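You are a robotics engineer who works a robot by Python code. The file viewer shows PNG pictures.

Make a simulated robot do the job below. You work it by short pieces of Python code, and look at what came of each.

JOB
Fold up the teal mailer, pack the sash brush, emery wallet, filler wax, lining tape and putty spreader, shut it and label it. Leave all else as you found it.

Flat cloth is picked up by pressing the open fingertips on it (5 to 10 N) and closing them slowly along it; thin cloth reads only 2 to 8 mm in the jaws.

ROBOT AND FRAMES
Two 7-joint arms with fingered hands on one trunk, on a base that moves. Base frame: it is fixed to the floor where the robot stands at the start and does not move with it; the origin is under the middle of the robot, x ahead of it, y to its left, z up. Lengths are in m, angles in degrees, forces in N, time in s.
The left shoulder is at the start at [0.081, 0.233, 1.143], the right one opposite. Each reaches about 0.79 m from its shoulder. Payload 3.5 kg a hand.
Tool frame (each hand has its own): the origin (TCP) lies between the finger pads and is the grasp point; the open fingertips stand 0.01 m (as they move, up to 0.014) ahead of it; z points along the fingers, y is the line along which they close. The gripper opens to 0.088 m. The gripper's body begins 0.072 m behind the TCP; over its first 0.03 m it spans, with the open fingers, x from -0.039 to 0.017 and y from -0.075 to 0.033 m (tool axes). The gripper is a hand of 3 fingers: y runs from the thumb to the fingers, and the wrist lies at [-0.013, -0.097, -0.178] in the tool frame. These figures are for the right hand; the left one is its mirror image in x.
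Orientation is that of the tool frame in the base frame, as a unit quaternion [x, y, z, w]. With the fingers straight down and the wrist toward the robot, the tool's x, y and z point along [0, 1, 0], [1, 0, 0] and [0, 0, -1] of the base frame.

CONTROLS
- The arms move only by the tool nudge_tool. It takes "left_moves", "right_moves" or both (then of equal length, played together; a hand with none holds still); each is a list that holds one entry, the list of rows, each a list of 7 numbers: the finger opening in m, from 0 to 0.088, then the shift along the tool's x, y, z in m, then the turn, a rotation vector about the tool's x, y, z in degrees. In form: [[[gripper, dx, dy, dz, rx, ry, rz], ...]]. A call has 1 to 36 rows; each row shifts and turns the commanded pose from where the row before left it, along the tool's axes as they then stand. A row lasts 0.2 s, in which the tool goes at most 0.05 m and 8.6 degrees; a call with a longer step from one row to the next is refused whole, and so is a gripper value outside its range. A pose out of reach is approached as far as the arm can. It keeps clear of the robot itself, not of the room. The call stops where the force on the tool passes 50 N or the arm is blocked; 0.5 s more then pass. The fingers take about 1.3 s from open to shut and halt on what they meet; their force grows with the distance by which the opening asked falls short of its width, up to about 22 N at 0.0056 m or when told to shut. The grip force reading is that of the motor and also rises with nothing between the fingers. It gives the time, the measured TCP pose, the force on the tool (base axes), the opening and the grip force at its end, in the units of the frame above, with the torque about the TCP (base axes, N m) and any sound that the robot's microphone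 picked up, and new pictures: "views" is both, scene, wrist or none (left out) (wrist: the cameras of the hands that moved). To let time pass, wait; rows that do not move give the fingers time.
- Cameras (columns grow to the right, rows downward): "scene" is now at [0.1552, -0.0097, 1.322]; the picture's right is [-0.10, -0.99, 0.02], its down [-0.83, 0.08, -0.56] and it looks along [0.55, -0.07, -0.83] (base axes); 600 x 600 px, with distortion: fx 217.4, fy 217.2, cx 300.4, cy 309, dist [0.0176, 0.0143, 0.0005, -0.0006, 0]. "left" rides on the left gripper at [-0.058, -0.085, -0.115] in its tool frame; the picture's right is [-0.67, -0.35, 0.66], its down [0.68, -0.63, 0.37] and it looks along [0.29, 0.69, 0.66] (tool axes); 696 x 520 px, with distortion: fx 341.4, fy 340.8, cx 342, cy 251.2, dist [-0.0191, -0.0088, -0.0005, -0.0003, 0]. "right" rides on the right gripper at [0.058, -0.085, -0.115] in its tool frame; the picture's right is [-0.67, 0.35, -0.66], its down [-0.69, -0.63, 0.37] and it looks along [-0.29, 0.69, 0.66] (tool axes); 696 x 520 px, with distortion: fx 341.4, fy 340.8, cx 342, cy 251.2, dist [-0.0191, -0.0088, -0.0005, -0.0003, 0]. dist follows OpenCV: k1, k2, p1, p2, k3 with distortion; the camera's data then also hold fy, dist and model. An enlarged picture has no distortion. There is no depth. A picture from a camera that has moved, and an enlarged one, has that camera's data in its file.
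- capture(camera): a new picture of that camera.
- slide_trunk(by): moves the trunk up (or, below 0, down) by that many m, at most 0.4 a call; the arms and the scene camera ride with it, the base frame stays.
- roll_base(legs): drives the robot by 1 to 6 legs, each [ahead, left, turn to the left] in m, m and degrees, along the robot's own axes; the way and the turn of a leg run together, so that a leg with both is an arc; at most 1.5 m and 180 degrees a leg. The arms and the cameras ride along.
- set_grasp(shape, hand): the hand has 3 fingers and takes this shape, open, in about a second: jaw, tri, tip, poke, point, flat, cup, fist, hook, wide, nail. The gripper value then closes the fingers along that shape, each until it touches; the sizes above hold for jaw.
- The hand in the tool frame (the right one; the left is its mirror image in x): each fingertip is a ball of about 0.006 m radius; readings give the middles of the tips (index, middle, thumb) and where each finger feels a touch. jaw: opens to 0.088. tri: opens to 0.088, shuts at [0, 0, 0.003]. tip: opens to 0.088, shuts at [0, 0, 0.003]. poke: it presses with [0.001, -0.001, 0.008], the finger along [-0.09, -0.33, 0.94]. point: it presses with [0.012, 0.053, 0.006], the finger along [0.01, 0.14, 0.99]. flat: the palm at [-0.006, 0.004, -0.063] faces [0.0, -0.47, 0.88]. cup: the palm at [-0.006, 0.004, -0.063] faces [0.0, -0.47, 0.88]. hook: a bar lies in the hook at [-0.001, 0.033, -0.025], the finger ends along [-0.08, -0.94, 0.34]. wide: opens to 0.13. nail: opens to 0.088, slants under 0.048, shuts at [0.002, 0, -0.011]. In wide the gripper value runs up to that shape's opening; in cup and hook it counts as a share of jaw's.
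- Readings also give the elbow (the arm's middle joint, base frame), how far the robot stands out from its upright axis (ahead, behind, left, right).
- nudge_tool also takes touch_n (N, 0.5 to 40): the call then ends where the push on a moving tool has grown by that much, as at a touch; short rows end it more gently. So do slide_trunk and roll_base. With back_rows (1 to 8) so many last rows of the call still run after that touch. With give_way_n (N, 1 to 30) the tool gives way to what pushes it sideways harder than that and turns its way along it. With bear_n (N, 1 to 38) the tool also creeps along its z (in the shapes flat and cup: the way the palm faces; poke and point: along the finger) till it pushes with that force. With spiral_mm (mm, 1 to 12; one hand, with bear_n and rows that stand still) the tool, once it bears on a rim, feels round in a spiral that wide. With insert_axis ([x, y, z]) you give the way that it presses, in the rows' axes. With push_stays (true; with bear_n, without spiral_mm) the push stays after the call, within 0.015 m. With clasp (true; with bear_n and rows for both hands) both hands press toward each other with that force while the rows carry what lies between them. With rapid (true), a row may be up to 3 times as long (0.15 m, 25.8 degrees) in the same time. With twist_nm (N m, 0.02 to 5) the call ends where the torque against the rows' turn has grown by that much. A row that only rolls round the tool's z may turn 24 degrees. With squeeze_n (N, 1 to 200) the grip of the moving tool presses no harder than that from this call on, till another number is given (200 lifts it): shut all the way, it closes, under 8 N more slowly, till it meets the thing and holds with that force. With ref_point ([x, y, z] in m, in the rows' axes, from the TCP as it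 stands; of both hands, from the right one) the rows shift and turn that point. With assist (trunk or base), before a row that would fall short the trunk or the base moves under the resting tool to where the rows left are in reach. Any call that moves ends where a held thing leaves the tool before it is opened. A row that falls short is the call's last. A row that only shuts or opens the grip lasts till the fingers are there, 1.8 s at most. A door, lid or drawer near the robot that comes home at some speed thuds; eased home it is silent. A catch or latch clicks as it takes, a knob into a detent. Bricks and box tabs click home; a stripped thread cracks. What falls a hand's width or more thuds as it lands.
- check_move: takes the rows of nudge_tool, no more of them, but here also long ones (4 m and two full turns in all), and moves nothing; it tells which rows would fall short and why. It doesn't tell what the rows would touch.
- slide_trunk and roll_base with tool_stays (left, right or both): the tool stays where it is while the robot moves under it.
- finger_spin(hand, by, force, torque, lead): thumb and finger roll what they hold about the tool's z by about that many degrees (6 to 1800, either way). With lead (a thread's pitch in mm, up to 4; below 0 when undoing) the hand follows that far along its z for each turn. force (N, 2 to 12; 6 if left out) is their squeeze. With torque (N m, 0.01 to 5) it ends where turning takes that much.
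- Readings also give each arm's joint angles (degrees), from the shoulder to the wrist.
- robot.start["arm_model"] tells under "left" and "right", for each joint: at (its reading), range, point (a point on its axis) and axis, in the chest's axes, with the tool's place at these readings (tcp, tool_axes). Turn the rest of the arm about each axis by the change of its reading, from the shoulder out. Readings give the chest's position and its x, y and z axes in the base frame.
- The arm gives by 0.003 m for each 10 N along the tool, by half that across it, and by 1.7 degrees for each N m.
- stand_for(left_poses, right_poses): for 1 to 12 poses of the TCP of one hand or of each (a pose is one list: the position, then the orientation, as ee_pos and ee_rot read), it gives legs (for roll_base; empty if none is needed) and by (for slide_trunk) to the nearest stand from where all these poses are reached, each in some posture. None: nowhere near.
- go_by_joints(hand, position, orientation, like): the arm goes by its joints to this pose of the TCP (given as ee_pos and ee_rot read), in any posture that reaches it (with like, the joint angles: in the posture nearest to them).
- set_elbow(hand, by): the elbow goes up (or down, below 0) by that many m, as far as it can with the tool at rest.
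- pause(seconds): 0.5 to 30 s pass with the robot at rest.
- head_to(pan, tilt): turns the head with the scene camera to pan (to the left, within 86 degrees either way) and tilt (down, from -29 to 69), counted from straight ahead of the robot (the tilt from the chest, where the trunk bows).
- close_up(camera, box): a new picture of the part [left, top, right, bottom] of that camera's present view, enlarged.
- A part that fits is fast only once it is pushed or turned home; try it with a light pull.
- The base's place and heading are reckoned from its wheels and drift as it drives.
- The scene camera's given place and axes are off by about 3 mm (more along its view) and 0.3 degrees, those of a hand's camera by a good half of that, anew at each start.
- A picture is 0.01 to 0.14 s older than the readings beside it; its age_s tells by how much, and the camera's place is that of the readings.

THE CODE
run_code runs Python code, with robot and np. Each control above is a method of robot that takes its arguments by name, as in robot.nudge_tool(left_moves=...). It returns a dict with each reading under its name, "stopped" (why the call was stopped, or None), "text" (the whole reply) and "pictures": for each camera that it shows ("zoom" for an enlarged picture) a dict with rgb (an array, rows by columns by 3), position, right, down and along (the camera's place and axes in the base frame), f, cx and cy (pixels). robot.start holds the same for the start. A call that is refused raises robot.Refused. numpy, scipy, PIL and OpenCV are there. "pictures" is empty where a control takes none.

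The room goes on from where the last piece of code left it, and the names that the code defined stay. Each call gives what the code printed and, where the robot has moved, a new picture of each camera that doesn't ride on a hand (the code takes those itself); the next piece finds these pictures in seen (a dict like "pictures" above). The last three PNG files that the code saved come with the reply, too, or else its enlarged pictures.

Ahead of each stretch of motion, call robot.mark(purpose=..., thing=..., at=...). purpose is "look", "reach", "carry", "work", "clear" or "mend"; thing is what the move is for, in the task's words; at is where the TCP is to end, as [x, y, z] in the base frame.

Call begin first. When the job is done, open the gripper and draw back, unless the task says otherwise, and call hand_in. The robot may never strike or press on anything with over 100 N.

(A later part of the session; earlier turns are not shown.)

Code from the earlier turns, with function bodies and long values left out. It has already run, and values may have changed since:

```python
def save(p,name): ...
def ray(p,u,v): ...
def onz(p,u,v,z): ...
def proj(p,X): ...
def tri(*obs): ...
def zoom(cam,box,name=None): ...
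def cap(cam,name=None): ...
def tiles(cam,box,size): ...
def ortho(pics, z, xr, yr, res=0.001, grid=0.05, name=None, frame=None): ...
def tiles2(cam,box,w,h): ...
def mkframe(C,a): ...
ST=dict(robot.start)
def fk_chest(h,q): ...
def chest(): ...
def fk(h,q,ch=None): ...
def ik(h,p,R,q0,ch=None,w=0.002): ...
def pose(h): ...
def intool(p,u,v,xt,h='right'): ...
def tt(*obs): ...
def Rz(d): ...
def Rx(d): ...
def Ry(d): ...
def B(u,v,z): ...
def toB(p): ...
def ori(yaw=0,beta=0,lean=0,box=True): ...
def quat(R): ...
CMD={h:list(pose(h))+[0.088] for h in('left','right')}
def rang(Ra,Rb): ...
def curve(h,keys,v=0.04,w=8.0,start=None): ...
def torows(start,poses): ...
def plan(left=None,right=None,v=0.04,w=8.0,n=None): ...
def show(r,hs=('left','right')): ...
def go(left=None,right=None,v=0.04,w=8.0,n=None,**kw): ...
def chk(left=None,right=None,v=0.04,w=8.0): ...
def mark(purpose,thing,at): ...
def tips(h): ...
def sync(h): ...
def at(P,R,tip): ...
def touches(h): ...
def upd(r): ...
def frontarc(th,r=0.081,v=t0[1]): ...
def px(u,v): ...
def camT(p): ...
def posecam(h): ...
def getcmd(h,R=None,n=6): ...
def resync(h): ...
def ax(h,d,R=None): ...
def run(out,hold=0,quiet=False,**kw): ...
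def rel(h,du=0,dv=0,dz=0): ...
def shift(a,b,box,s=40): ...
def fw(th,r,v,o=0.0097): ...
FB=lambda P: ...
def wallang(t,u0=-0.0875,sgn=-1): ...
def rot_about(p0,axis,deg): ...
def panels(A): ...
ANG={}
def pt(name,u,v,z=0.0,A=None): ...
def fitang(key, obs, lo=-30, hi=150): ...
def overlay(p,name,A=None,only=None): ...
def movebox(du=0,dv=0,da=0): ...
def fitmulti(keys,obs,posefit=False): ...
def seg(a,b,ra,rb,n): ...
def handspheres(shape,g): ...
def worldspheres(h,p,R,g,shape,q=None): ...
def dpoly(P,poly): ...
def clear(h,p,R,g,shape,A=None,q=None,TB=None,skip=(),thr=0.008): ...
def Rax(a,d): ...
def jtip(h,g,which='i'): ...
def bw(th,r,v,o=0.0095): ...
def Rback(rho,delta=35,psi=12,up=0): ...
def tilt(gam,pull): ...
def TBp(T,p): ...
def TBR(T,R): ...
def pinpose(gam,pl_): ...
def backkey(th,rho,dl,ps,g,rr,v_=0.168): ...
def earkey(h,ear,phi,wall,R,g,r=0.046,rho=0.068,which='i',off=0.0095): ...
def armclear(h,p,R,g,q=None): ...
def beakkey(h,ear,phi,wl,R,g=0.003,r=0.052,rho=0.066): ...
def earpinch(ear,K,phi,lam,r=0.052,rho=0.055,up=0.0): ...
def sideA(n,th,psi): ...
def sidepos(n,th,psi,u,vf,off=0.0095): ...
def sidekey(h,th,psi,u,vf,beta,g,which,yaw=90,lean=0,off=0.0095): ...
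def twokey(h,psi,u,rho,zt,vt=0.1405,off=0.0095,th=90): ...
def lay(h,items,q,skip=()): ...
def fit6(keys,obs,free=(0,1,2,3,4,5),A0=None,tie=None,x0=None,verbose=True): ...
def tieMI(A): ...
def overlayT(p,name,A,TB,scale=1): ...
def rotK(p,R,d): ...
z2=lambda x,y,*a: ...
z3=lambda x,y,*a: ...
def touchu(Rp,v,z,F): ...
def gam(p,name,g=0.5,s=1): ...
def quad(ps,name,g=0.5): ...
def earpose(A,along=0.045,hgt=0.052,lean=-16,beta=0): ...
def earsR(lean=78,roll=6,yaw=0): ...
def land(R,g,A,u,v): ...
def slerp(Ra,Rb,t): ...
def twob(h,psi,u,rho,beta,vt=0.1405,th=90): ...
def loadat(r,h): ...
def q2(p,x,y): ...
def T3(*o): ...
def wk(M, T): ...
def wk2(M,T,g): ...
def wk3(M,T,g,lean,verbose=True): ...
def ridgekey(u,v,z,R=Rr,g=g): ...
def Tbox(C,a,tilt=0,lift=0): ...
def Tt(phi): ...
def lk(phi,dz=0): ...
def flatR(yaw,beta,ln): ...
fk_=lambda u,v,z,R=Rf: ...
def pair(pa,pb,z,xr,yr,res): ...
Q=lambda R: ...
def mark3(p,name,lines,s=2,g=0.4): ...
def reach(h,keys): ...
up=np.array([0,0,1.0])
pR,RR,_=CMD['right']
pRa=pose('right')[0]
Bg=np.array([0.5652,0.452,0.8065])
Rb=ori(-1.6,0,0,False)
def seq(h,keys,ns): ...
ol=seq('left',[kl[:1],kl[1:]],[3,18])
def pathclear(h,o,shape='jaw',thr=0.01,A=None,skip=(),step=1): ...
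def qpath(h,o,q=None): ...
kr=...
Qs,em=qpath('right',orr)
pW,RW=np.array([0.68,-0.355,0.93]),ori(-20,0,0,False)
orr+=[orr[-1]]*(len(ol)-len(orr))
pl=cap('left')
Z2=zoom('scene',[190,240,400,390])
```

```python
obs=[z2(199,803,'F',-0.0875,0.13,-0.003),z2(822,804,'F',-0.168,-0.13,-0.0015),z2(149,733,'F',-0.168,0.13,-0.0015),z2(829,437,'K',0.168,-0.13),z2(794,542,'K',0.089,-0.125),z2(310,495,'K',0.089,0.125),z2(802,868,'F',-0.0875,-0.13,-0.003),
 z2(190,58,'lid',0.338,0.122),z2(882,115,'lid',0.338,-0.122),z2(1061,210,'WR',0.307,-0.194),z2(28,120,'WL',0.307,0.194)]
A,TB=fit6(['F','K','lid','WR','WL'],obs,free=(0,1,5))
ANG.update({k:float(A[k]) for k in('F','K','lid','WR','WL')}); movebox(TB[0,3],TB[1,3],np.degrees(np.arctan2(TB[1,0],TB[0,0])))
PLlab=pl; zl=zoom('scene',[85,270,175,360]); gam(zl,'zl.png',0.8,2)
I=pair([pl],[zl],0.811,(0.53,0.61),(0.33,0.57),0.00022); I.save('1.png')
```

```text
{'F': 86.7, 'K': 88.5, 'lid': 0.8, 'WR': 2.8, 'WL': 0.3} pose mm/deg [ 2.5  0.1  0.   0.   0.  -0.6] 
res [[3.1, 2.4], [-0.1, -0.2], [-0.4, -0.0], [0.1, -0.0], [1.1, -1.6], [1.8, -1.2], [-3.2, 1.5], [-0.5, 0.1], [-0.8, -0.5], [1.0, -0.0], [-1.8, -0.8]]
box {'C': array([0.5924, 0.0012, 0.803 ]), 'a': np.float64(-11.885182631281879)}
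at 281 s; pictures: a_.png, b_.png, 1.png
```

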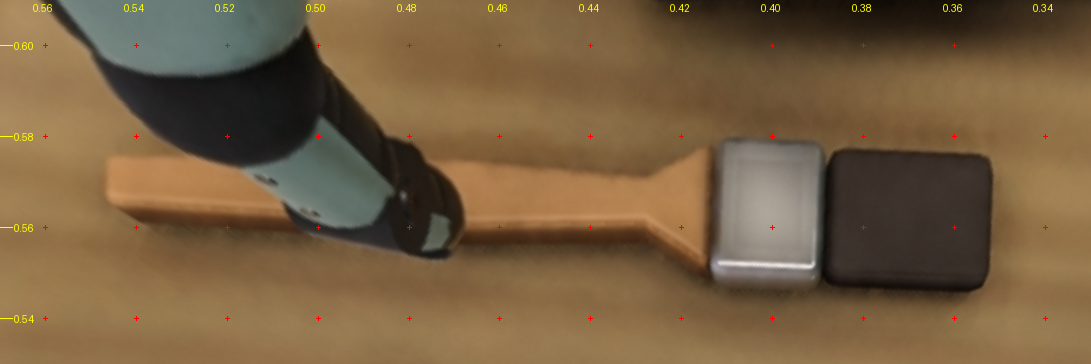

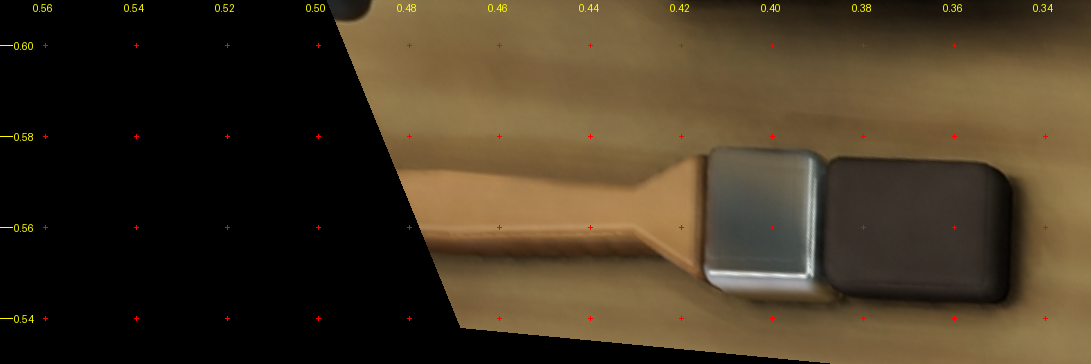

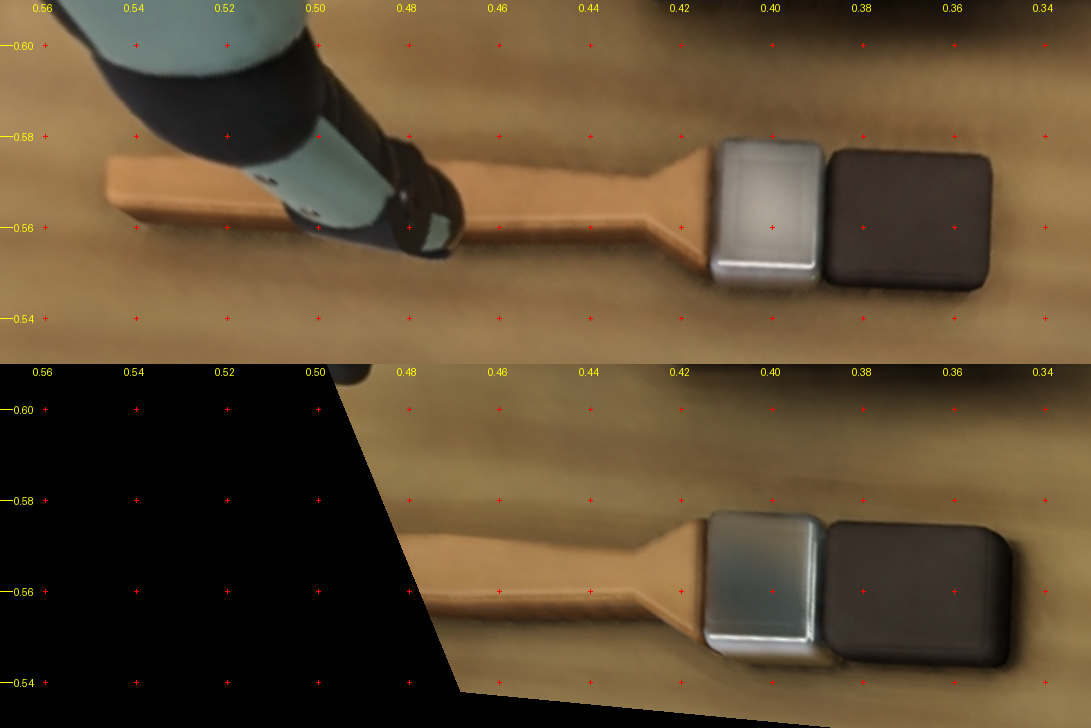

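```python
Bg=np.array([0.5668,0.450,0.810])
print(clear('left',Bg,Rb,0.034,'jaw',thr=0.02))
mark('reach','sash brush',Bg)
o=plan(left=[(Bg+[0,0.001,0.02],Rb,0.032),(Bg,Rb,0.03)],n=4)['left']+[(Bg,Rb,0.03),(Bg,Rb,0.0)]
r=run({'left':o},squeeze_n=16); print(touches('left'),ST['left_fingertips'],tips('left').round(4))
```

```text
[(-1.4, 'itip', 'brush'), (-0.5, 'ttip', 'brush'), (-0.2, 'mtip', 'table'), (-0.1, 'mtip', 'brush'), (0.8, 'itip', 'table'), (1.6, 'ttip', 'table'), (1.9, 'imid', 'brush'), (3.3, 'mmid', 'brush'), (5.0, 'tmid', 'brush'), (11.5, 'imid', 'table'), (11.5, 'mmid', 'table'), (14.4, 'imid', 'disp'), (15.1, 'iprox', 'disp'), (16.7, 'tmid', 'table'), (18.4, 'palm', 'label')]
  left err mm [-3.9 -2.8 12.6] cmd-target [-0.1 -0.2 -0.1] deg 0.84
t 284.3 stopped: None
  left pos [0.5624, 0.4481, 0.8226] box [-0.1214  0.4311  0.0196] F [-6.3 -0.4 29.9] gap 0.0001 gf 5.8 q [48.7, 104.5, -76.9, 114.7, 53.1, -22.8, 64.1] elb [0.2598, 0.5312, 1.1871]
  > left_mean force: [-4.05, 1.49, 27.22]
  > left_touch: [-, -, [0.0002, -0.0204, 0.011]]
  > right_mean force: [0.0, 0.11, 0.08]
  > left joints allow a turn about the tool's z of: [0.0, -80.0]
[None, None, array([-0.1416,  0.4277,  0.0089])] [[-0.0048, 0.0015, 0.0025], [0.0095, 0.0024, 0.003], [0.0033, -0.0169, 0.0046]] [[0.5637 0.4432 0.8201]
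 [0.5651 0.4575 0.8195]
 [0.5456 0.452  0.8182]]
at 285 s; pictures: scene
```

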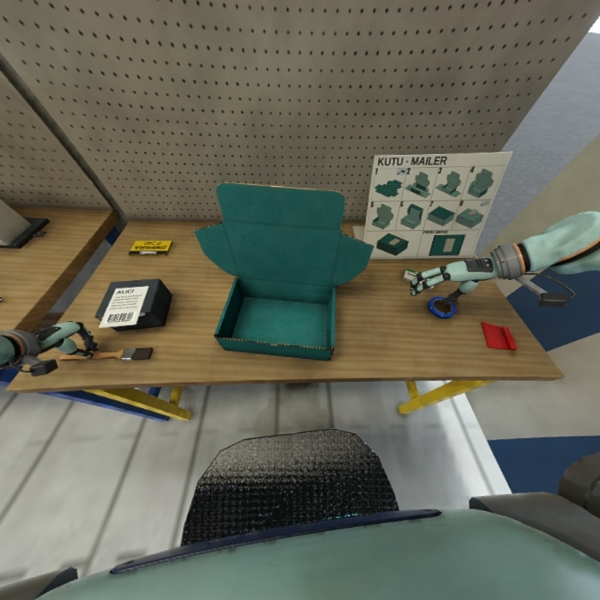

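```python
print(r['text'][:900])
pl=cap('left'); zb=zoom('scene',[40,300,160,400]); gam(pl,'pl.png',0.8,2); gam(zb,'zb.png',0.8,2)
print([ (np.round(p,4).tolist(),g) for p,R,g in o])
```

```text
time: 284.3
left_ee_pos: [0.5624, 0.4481, 0.8226]
left_ee_rot: [0.719, 0.695, -0.006, -0.003]
left_wrist_force: [-6.2, 0.9, 29.9]
left_mean force: [-4.05, 1.49, 27.22]
left_wrist_torque: [0.07, 0.72, -0.02]
left_finger_gap: 0.0001
left_grasp_force: 5.8
left_shape: jaw
left_fingertips: [[-0.0048, 0.0015, 0.0025], [0.0095, 0.0024, 0.003], [0.0033, -0.0169, 0.0046]]
left_touch: [-, -, [0.0002, -0.0204, 0.011]]
left_joint angles: [48.7, 104.5, -76.9, 114.7, 53.1, -22.8, 64.1]
left_elbow: [0.2598, 0.5312, 1.1871]
right_ee_pos: [0.5574, -0.3365, 0.9407]
right_ee_rot: [0.138, 0.983, 0.121, 0.018]
right_wrist_force: [-0.4, 0.6, 0.5]
right_mean force: [0.0, 0.11, 0.08]
right_wrist_torque: [0.01, 0.02, 0.02]
right_finger_gap: 0.0665
right_grasp_force: 0.1
right_shape: jaw
right_fingertips: [[0.0046, 0.0383, 0.0041], [-0.0092, 0.0392, 0.0032], [0.0004, -0.0401, 0.0035]]
right_joint angles: [116.5, 
[([0.5655, 0.4527, 0.8477], 0.033171219398883664), ([0.5667, 0.4514, 0.8352], 0.03234243879776733), ([0.5668, 0.4505, 0.8226], 0.03126038549461603), ([0.5668, 0.45, 0.81], 0.03), ([0.5668, 0.45, 0.81], 0.03), ([0.5668, 0.45, 0.81], 0.0)]
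at 286 s; pictures: pl.png, zb.png
```

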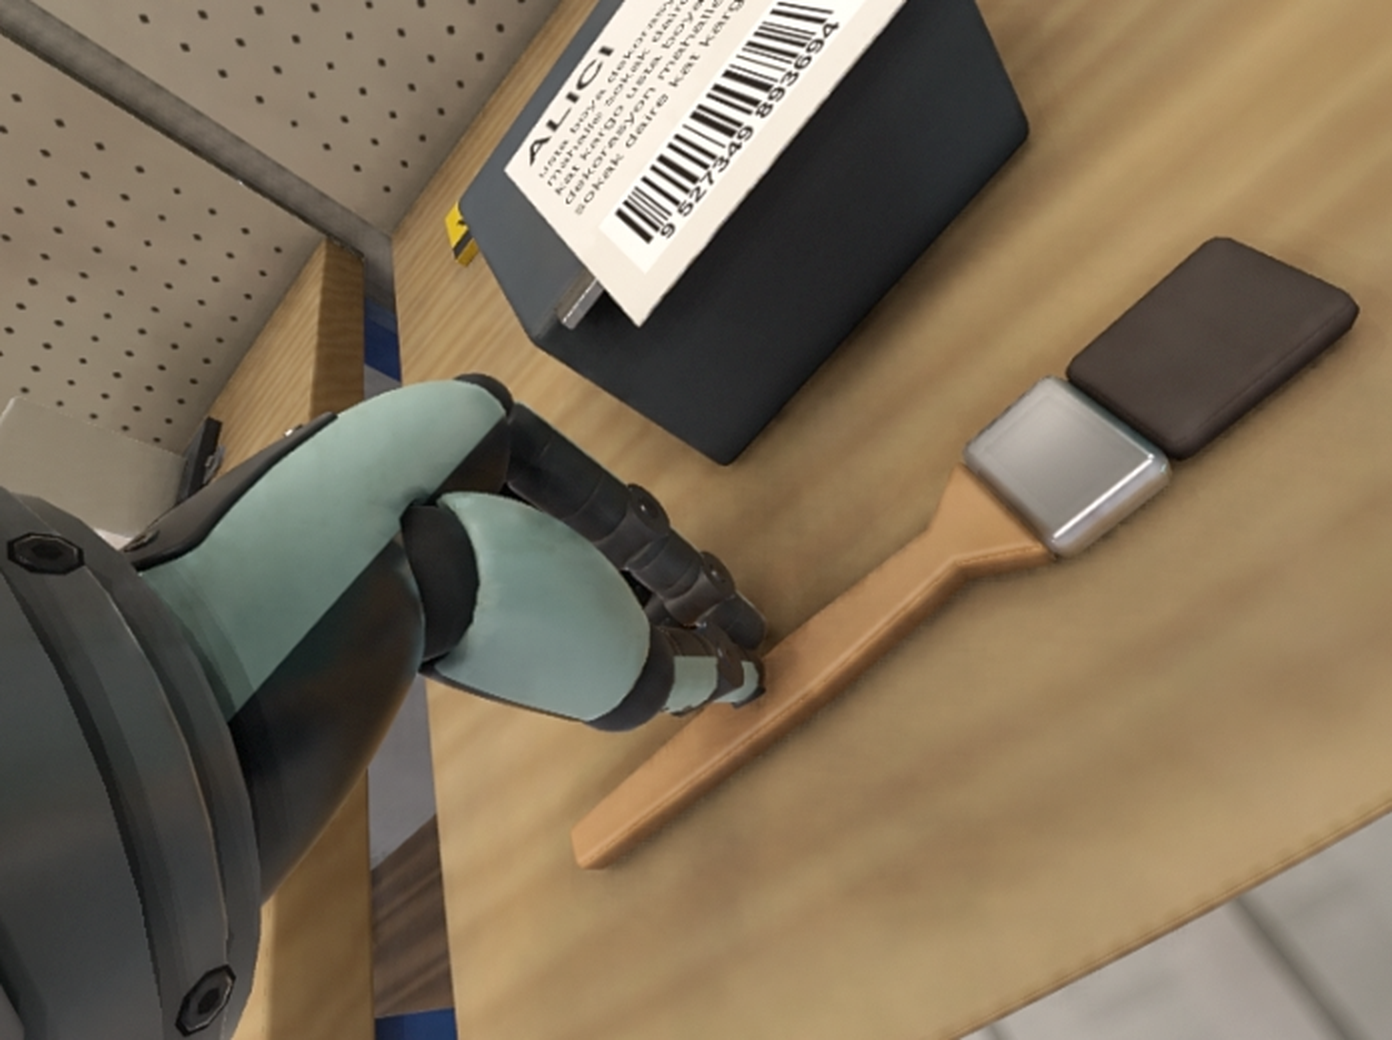

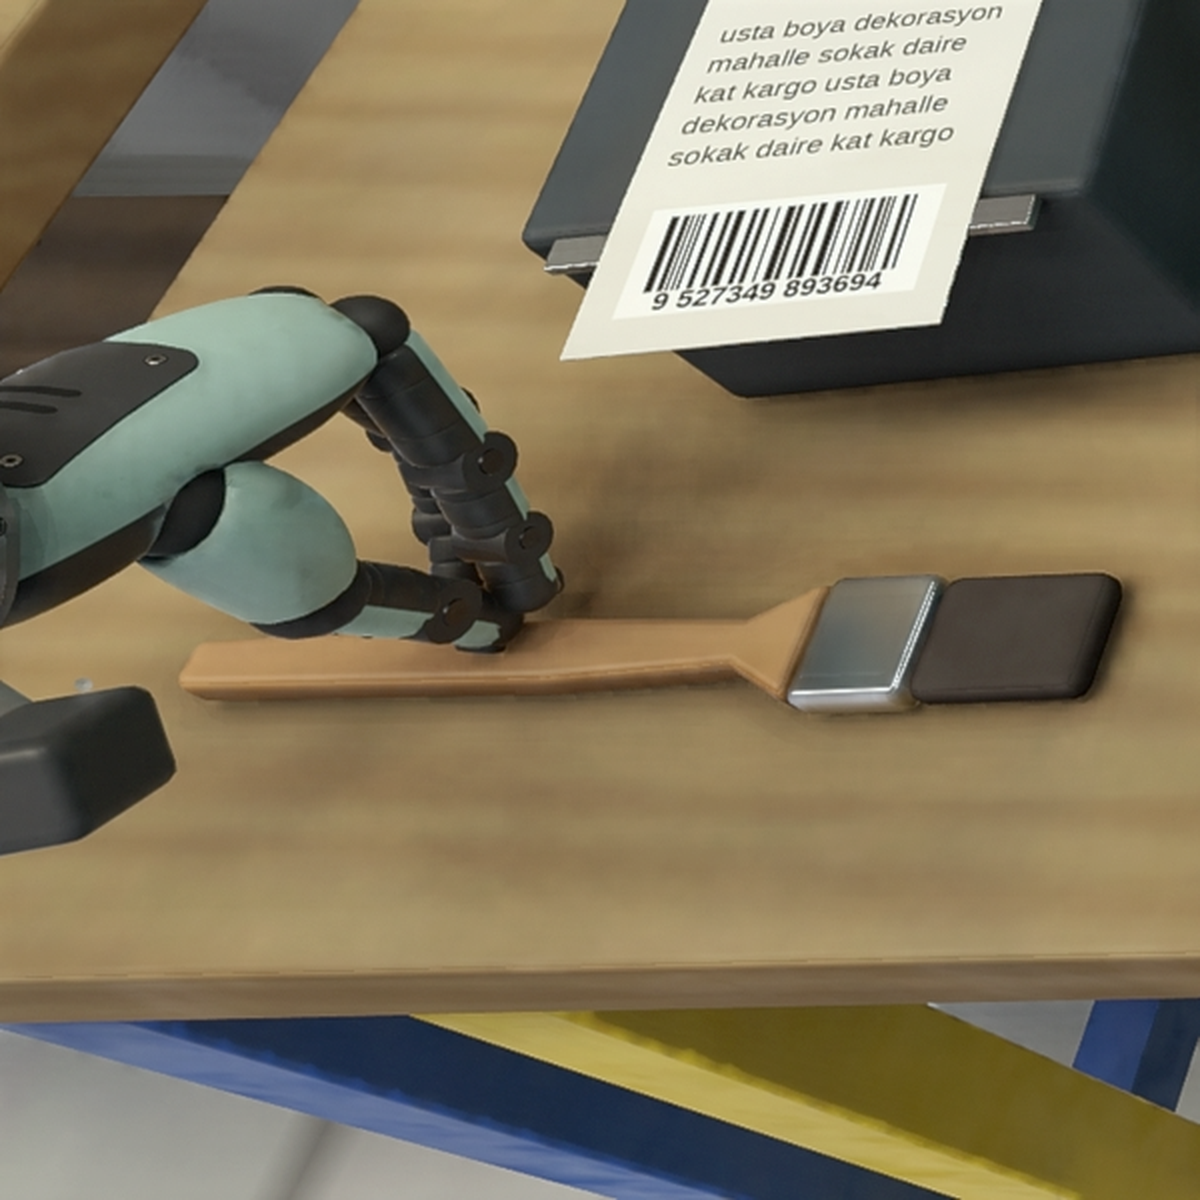

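```python
I=pair([pl],[zb],0.811,(0.50,0.59),(0.31,0.55),0.00022); I.save('1.png')
p=pose('left')[0]
mark('mend','sash brush: thumb landed on the handle, grip anew',p+[0,0,0.012])
r=run({'left':[(np.array([0.5645,0.449,0.8175]),Rb,0.0),(np.array([0.563,0.448,0.825]),Rb,0.0),(np.array([0.558,0.445,0.834]),Rb,0.02),(np.array([0.552,0.439,0.836]),Rb,0.045),(np.array([0.548,0.434,0.836]),Rb,0.05)]},hold=1)
pl=cap('left'); zb=zoom('scene',[40,300,160,400])
I=pair([pl],[zb],0.811,(0.50,0.59),(0.31,0.55),0.00022); I.save('1.png'); print(tips('left').round(4))
```

```text
left err mm [ 0.1 -1.1  0.9] cmd-target [-0.1  0.2  0.3] deg 0.5
t 287.9 stopped: None
  left pos [0.5479, 0.4329, 0.8369] box [-0.1324  0.4133  0.0339] F [0.1 0.5 0.6] gap 0.0484 gf 0.1 q [46.9, 109.0, -75.0, 122.1, 46.0, -24.6, 73.4] elb [0.2467, 0.5283, 1.2064]
  > left joints allow a turn about the tool's z of: [0.0, -80.0]
[[0.5791 0.4271 0.8338]
 [0.5786 0.4409 0.8336]
 [0.5159 0.4335 0.8348]]
at 288 s; pictures: scene, a_.png, b_.png, 1.png
```

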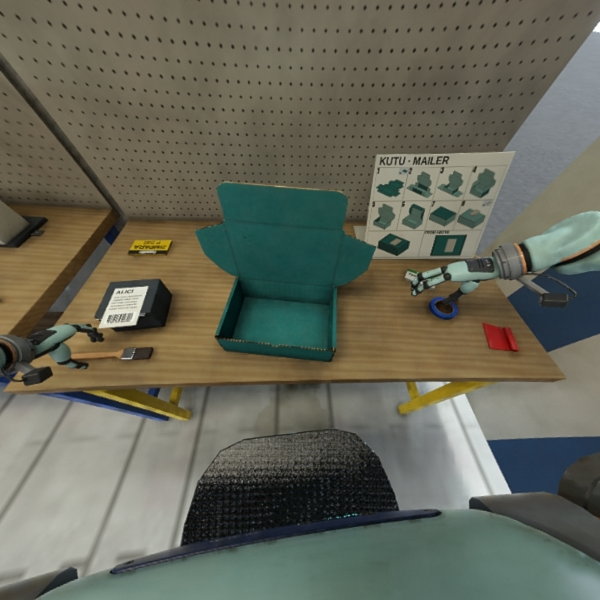

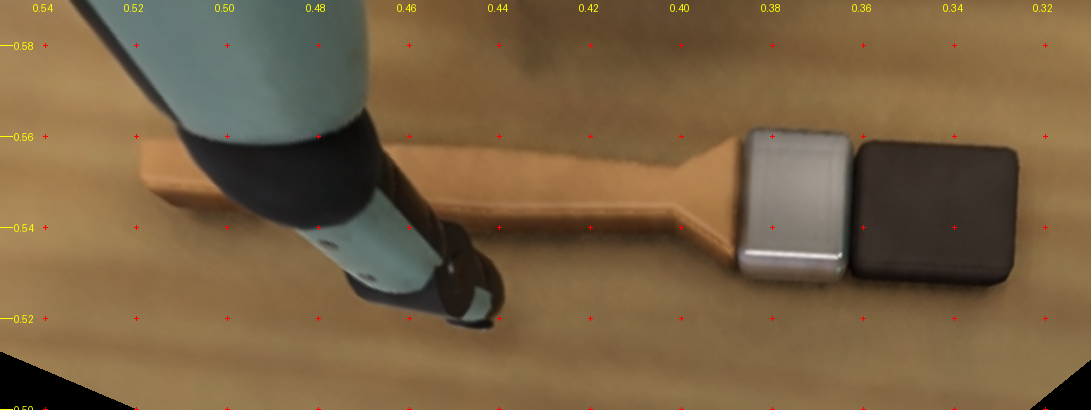

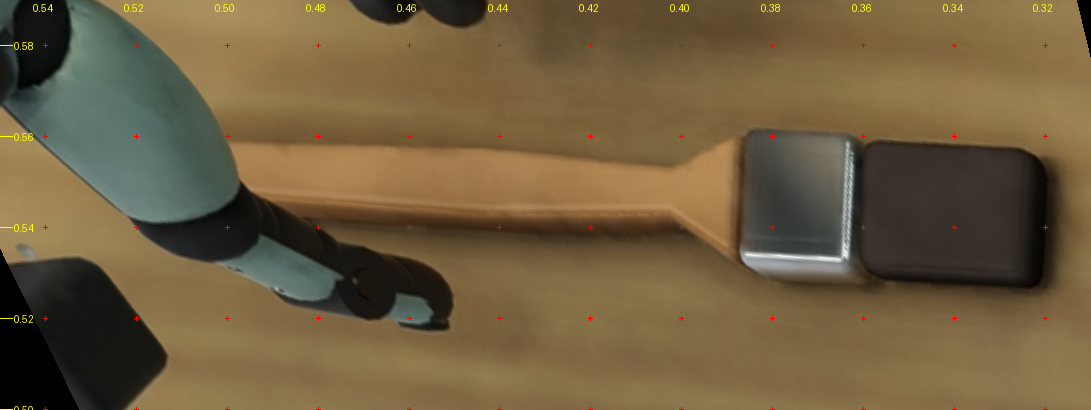

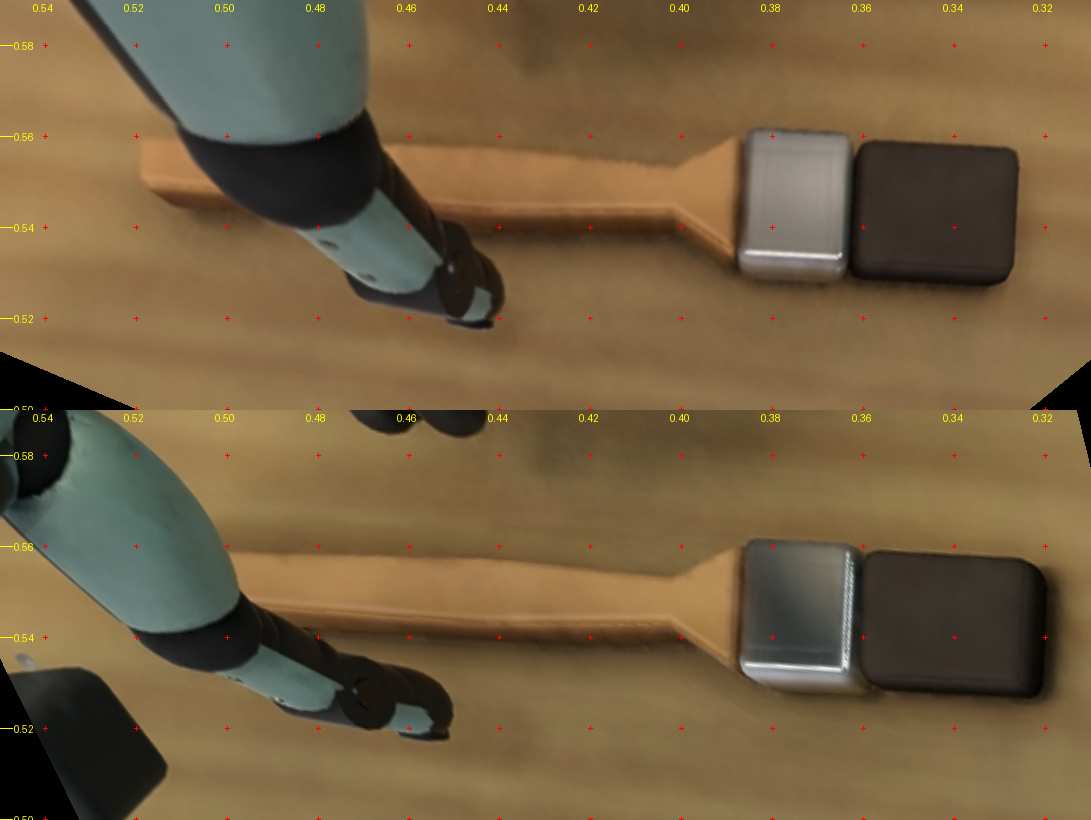

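```python
Rb=ori(-2.2,0,0,False); Bg=np.array([0.5507,0.437,0.8102])
mark('reach','sash brush',Bg)
r=go(left=[(Bg+[0,0,0.012],Rb,0.05),(Bg,Rb,0.05)],n=5,touch_n=5); print(tips('left').round(4),touches('left'))
ok=np.linalg.norm(pose('left')[0]-Bg)<0.003
if ok:
    r=run({'left':[(Bg,Rb,0.0)]},squeeze_n=16); print(tips('left').round(4),touches('left'),ST['left_fingertips'])
pl=cap('left'); gam(pl,'pl.png',0.8,2)
```

```text
left err mm [ 0.6 -0.5  0.6] cmd-target [-0.1  0.1  0.3] deg 0.41
t 289.4 stopped: None
  left pos [0.5512, 0.4364, 0.8108] box [-0.1299  0.4174  0.0078] F [ 0.4 -0.3  0.8] gap 0.0484 gf 0.0 q [43.9, 105.1, -74.9, 118.9, 38.3, -23.9, 78.8] elb [0.2572, 0.5314, 1.1875]
  > left joints allow a turn about the tool's z of: [0.0, -80.0]
[[0.5824 0.4306 0.8078]
 [0.5819 0.4444 0.8076]
 [0.5192 0.437  0.8086]] []
  left err mm [ 0.5 -0.5  0.5] cmd-target [-0.3 -0.  -0.2] deg 0.44
t 290.5 stopped: None
  left pos [0.5511, 0.4364, 0.8107] box [-0.13    0.4174  0.0077] F [-0.3  0.5 -0.4] gap 0.0247 gf 0.2 q [43.9, 105.0, -74.9, 118.9, 38.3, -23.9, 78.8] elb [0.2572, 0.5314, 1.1875]
  > left_mean force: [0.06, 0.07, 0.25]
  > right_mean force: [-0.08, -0.07, -0.12]
  > left joints allow a turn about the tool's z of: [0.0, -80.0]
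[[0.5675 0.4308 0.8079]
 [0.5692 0.4446 0.8075]
 [0.5321 0.4373 0.8076]] [] [[-0.005, 0.0166, 0.0028], [0.0088, 0.0178, 0.0031], [0.0003, -0.019, 0.0032]]
at 291 s; pictures: scene, pl.png
```

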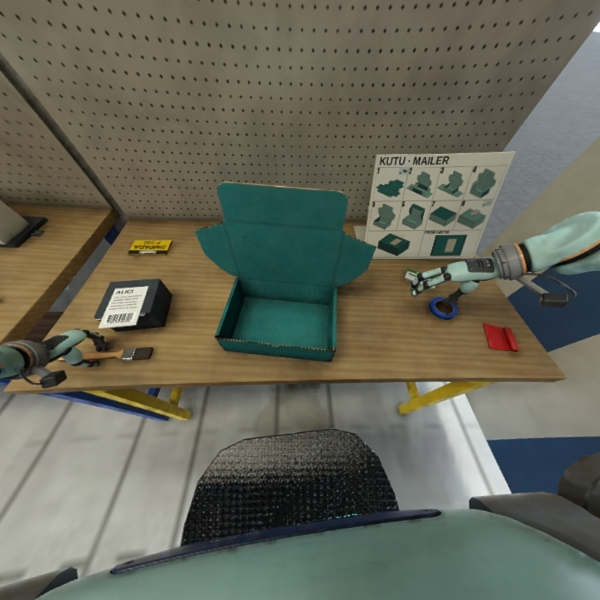

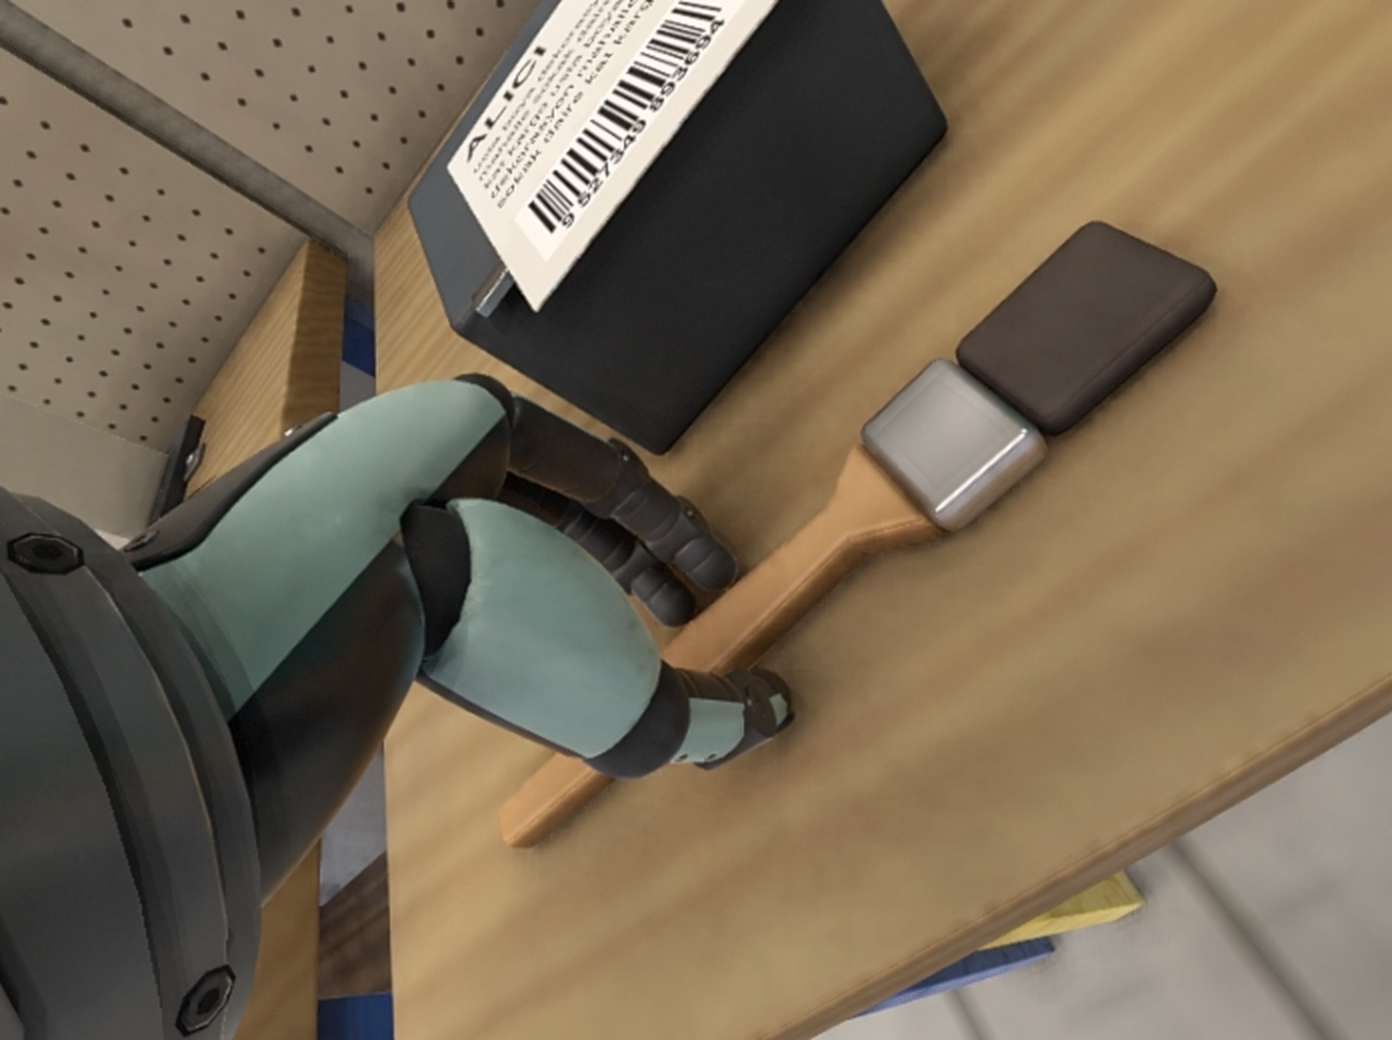

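```python
r=run({'left':[(Bg,Rb,0.0)]*3}); print(touches('left'),ST['left_fingertips'])
if 0.006<ST['left_finger_gap']<0.02 and ST['left_grasp_force']>8:
    mark('carry','sash brush',B(0.056,0.015,0.012))
    r=go(left=[(Bg+[-0.002,0,0.012],Rb,0.0),(Bg+[-0.012,-0.002,0.045],Rb,0.0)],n=5)
pl=cap('left'); gam(pl,'pl.png',0.8,2)
```

```text
left err mm [ 0.6 -0.5  0.7] cmd-target [0.  0.3 0.4] deg 0.43
t 291.5 stopped: None
  left pos [0.5512, 0.4364, 0.8109] box [-0.1299  0.4174  0.0079] F [0.6 0.1 0.8] gap 0.0178 gf 15.7 q [44.1, 105.1, -75.1, 118.7, 38.8, -23.4, 77.7] elb [0.2572, 0.5314, 1.1875]
  > left_mean force: [0.48, 0.01, 0.59]
  > left_touch: [[-0.0054, 0.0113, 0.0028], [0.0096, 0.0103, 0.0026], [0.0, -0.0123, 0.002]]
  > right_mean force: [-0.13, 0.15, 0.18]
  > left joints allow a turn about the tool's z of: [0.0, -80.0]
[array([-0.1179,  0.4139,  0.0051]), array([-0.1214,  0.4285,  0.0052]), array([-0.1421,  0.4153,  0.0059])] [[-0.0056, 0.0139, 0.004], [0.0103, 0.0138, 0.0024], [-0.0001, -0.0164, 0.0024]]
  left err mm [-0.3 -0.5 -1.8] cmd-target [-0.2  0.3  0.4] deg 0.43
t 292.8 stopped: None
  left pos [0.5383, 0.4346, 0.8534] box [-0.1422  0.413   0.0504] F [ 0.3  0.1 -0.4] gap 0.0177 gf 15.5 q [46.7, 113.0, -73.9, 124.7, 49.8, -23.5, 69.9] elb [0.2345, 0.5229, 1.2232]
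  > left_touch: [[-0.0052, 0.012, 0.0036], [0.0087, 0.0095, 0.0025], [-0.0007, -0.0124, 0.0017]]
  > left joints allow a turn about the tool's z of: [0.0, -80.0]
at 293 s; pictures: scene, pl.png
```

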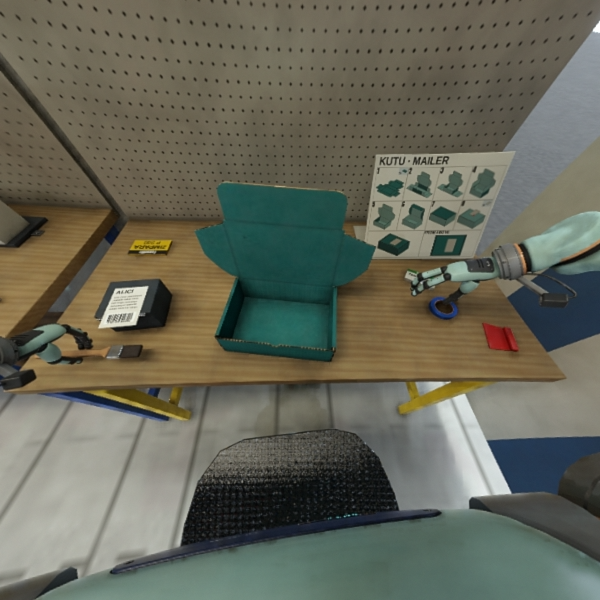

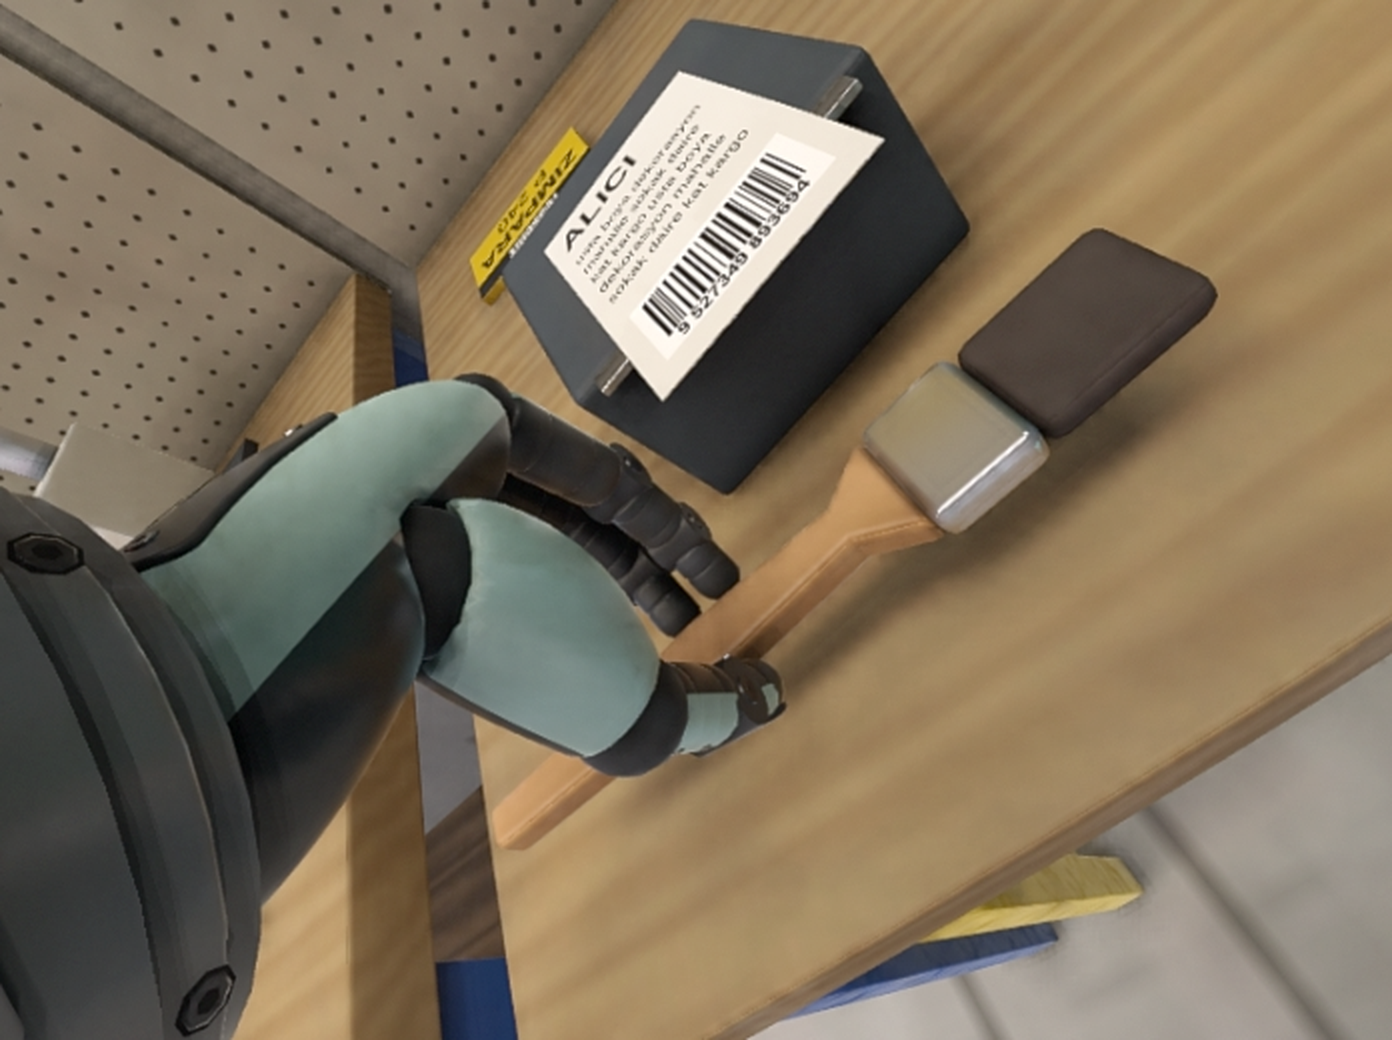

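```python
Rp=ori(0,6); Pp=B(0.047,0.015,0.0112)
ks=[(np.array([0.535,0.42,0.895]),Rb,0.0),(np.array([0.55,0.28,0.93]),ori(-6,3,0,False),0.0),(B(0.02,0.08,0.125),Rp,0.0),(B(0.036,0.016,0.095),Rp,0.0)]
o=plan(left=ks,v=0.032)['left']; pathclear('left',o,thr=0.012); print(clear('left',Pp,Rp,0.034,'jaw',thr=0.012))
print(robot.check_move(left_moves=[torows(CMD['left'],o+[(Pp,Rp,0.0)])])['text'][:150])
r=run({'left':o},hold=1)
pl=cap('left'); Z2=zoom('scene',[190,240,400,390]); quad([pl,Z2],'q.png',0.7)
```

```text
left q end [  79.   39.  -72.  116.   65. -100.  113.]
[(0.4, 'ttip', 'base'), (1.2, 'mmid', 'K'), (3.4, 'ttip', 'table'), (3.6, 'mtip', 'base'), (4.0, 'mprox', 'K'), (4.1, 'imid', 'K'), (4.5, 'itip', 'base'), (6.3, 'iprox', 'K'), (6.6, 'mtip', 'table'), (7.5, 'itip', 'table'), (8.1, 'mtip', 'K'), (9.3, 'itip', 'K'), (11.3, 'mprox', 'lid')]
every row is in reach
left fingertips at the last pose, as now bent (base frame): [[0.653, -0.002, 0.814], [0.656, 0.013, 0.814], [0.625, 0.009, 0.812
  left err mm [-1.4  1.5  3.6] cmd-target [-1.5  0.1  2.2] deg 0.31
t 297.0 stopped: None
  left pos [0.6299, 0.0112, 0.9016] box [0.0346 0.0175 0.0986] F [-0.7  0.1 -0.5] gap 0.0183 gf 15.7 q [75.2, 38.6, -66.5, 117.6, 65.6, -104.6, 111.8] elb [0.4957, 0.3327, 1.053]
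  > left_touch: [[-0.0049, 0.0112, 0.0027], [0.0077, 0.0103, 0.002], [0.0003, -0.0116, 0.0015]]
  > left joints allow a turn about the tool's z of: [310.0, -40.0]
at 297 s; pictures: scene, q.png
```

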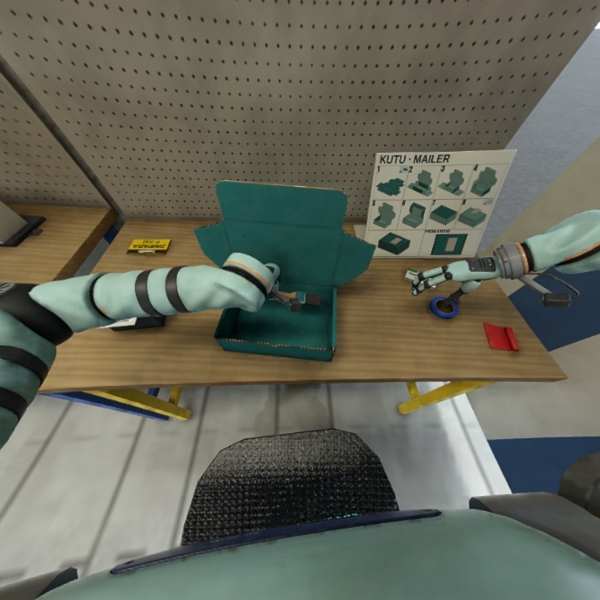

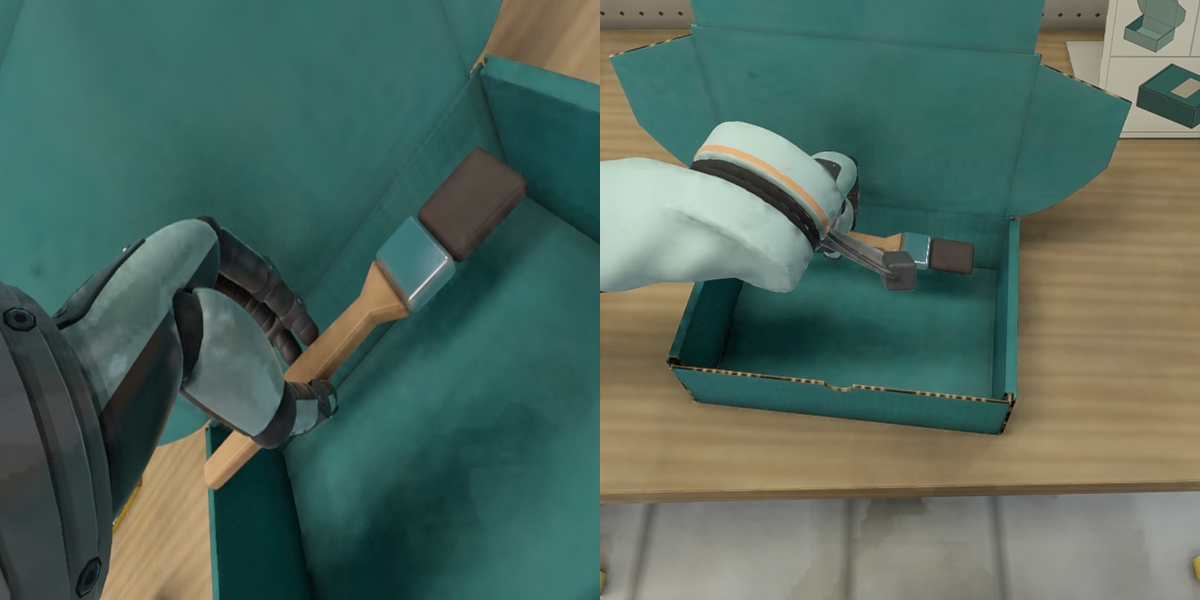

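```python
resync('left'); Pp=B(0.044,0.015,0.0122)
o=plan(left=[(B(0.042,0.015,0.05),Rp,0.0),(Pp+up*0.008,Rp,0.0)],n=5)['left']+[(Pp+up*0.003,Rp,0.0),(Pp,Rp,0.0)]
r=run({'left':o},hold=1); print(touches('left'))
pl=cap('left'); gam(pl,'pl.png',0.6,2)
```

```text
left err mm [ 0.4  0.9 -0.6] cmd-target [ 0.4 -0.6  0.3] deg 0.31
t 298.7 stopped: None
  left pos [0.6391, 0.0076, 0.8146] box [0.0444 0.0159 0.0116] F [0.3 0.6 2. ] gap 0.0181 gf 16.0 q [67.0, 34.3, -71.8, 108.7, 49.4, -93.2, 106.8] elb [0.4782, 0.3261, 0.9989]
  > left_touch: [[-0.0053, 0.0103, 0.0024], [0.0084, 0.01, 0.0027], [-0.0012, -0.013, 0.0031]]
  > left joints allow a turn about the tool's z of: [60.0, -60.0]
[array([0.0549, 0.0105, 0.0103]), array([0.0546, 0.0242, 0.01  ]), array([0.0318, 0.0147, 0.0071])]
at 299 s; pictures: scene, pl.png
```

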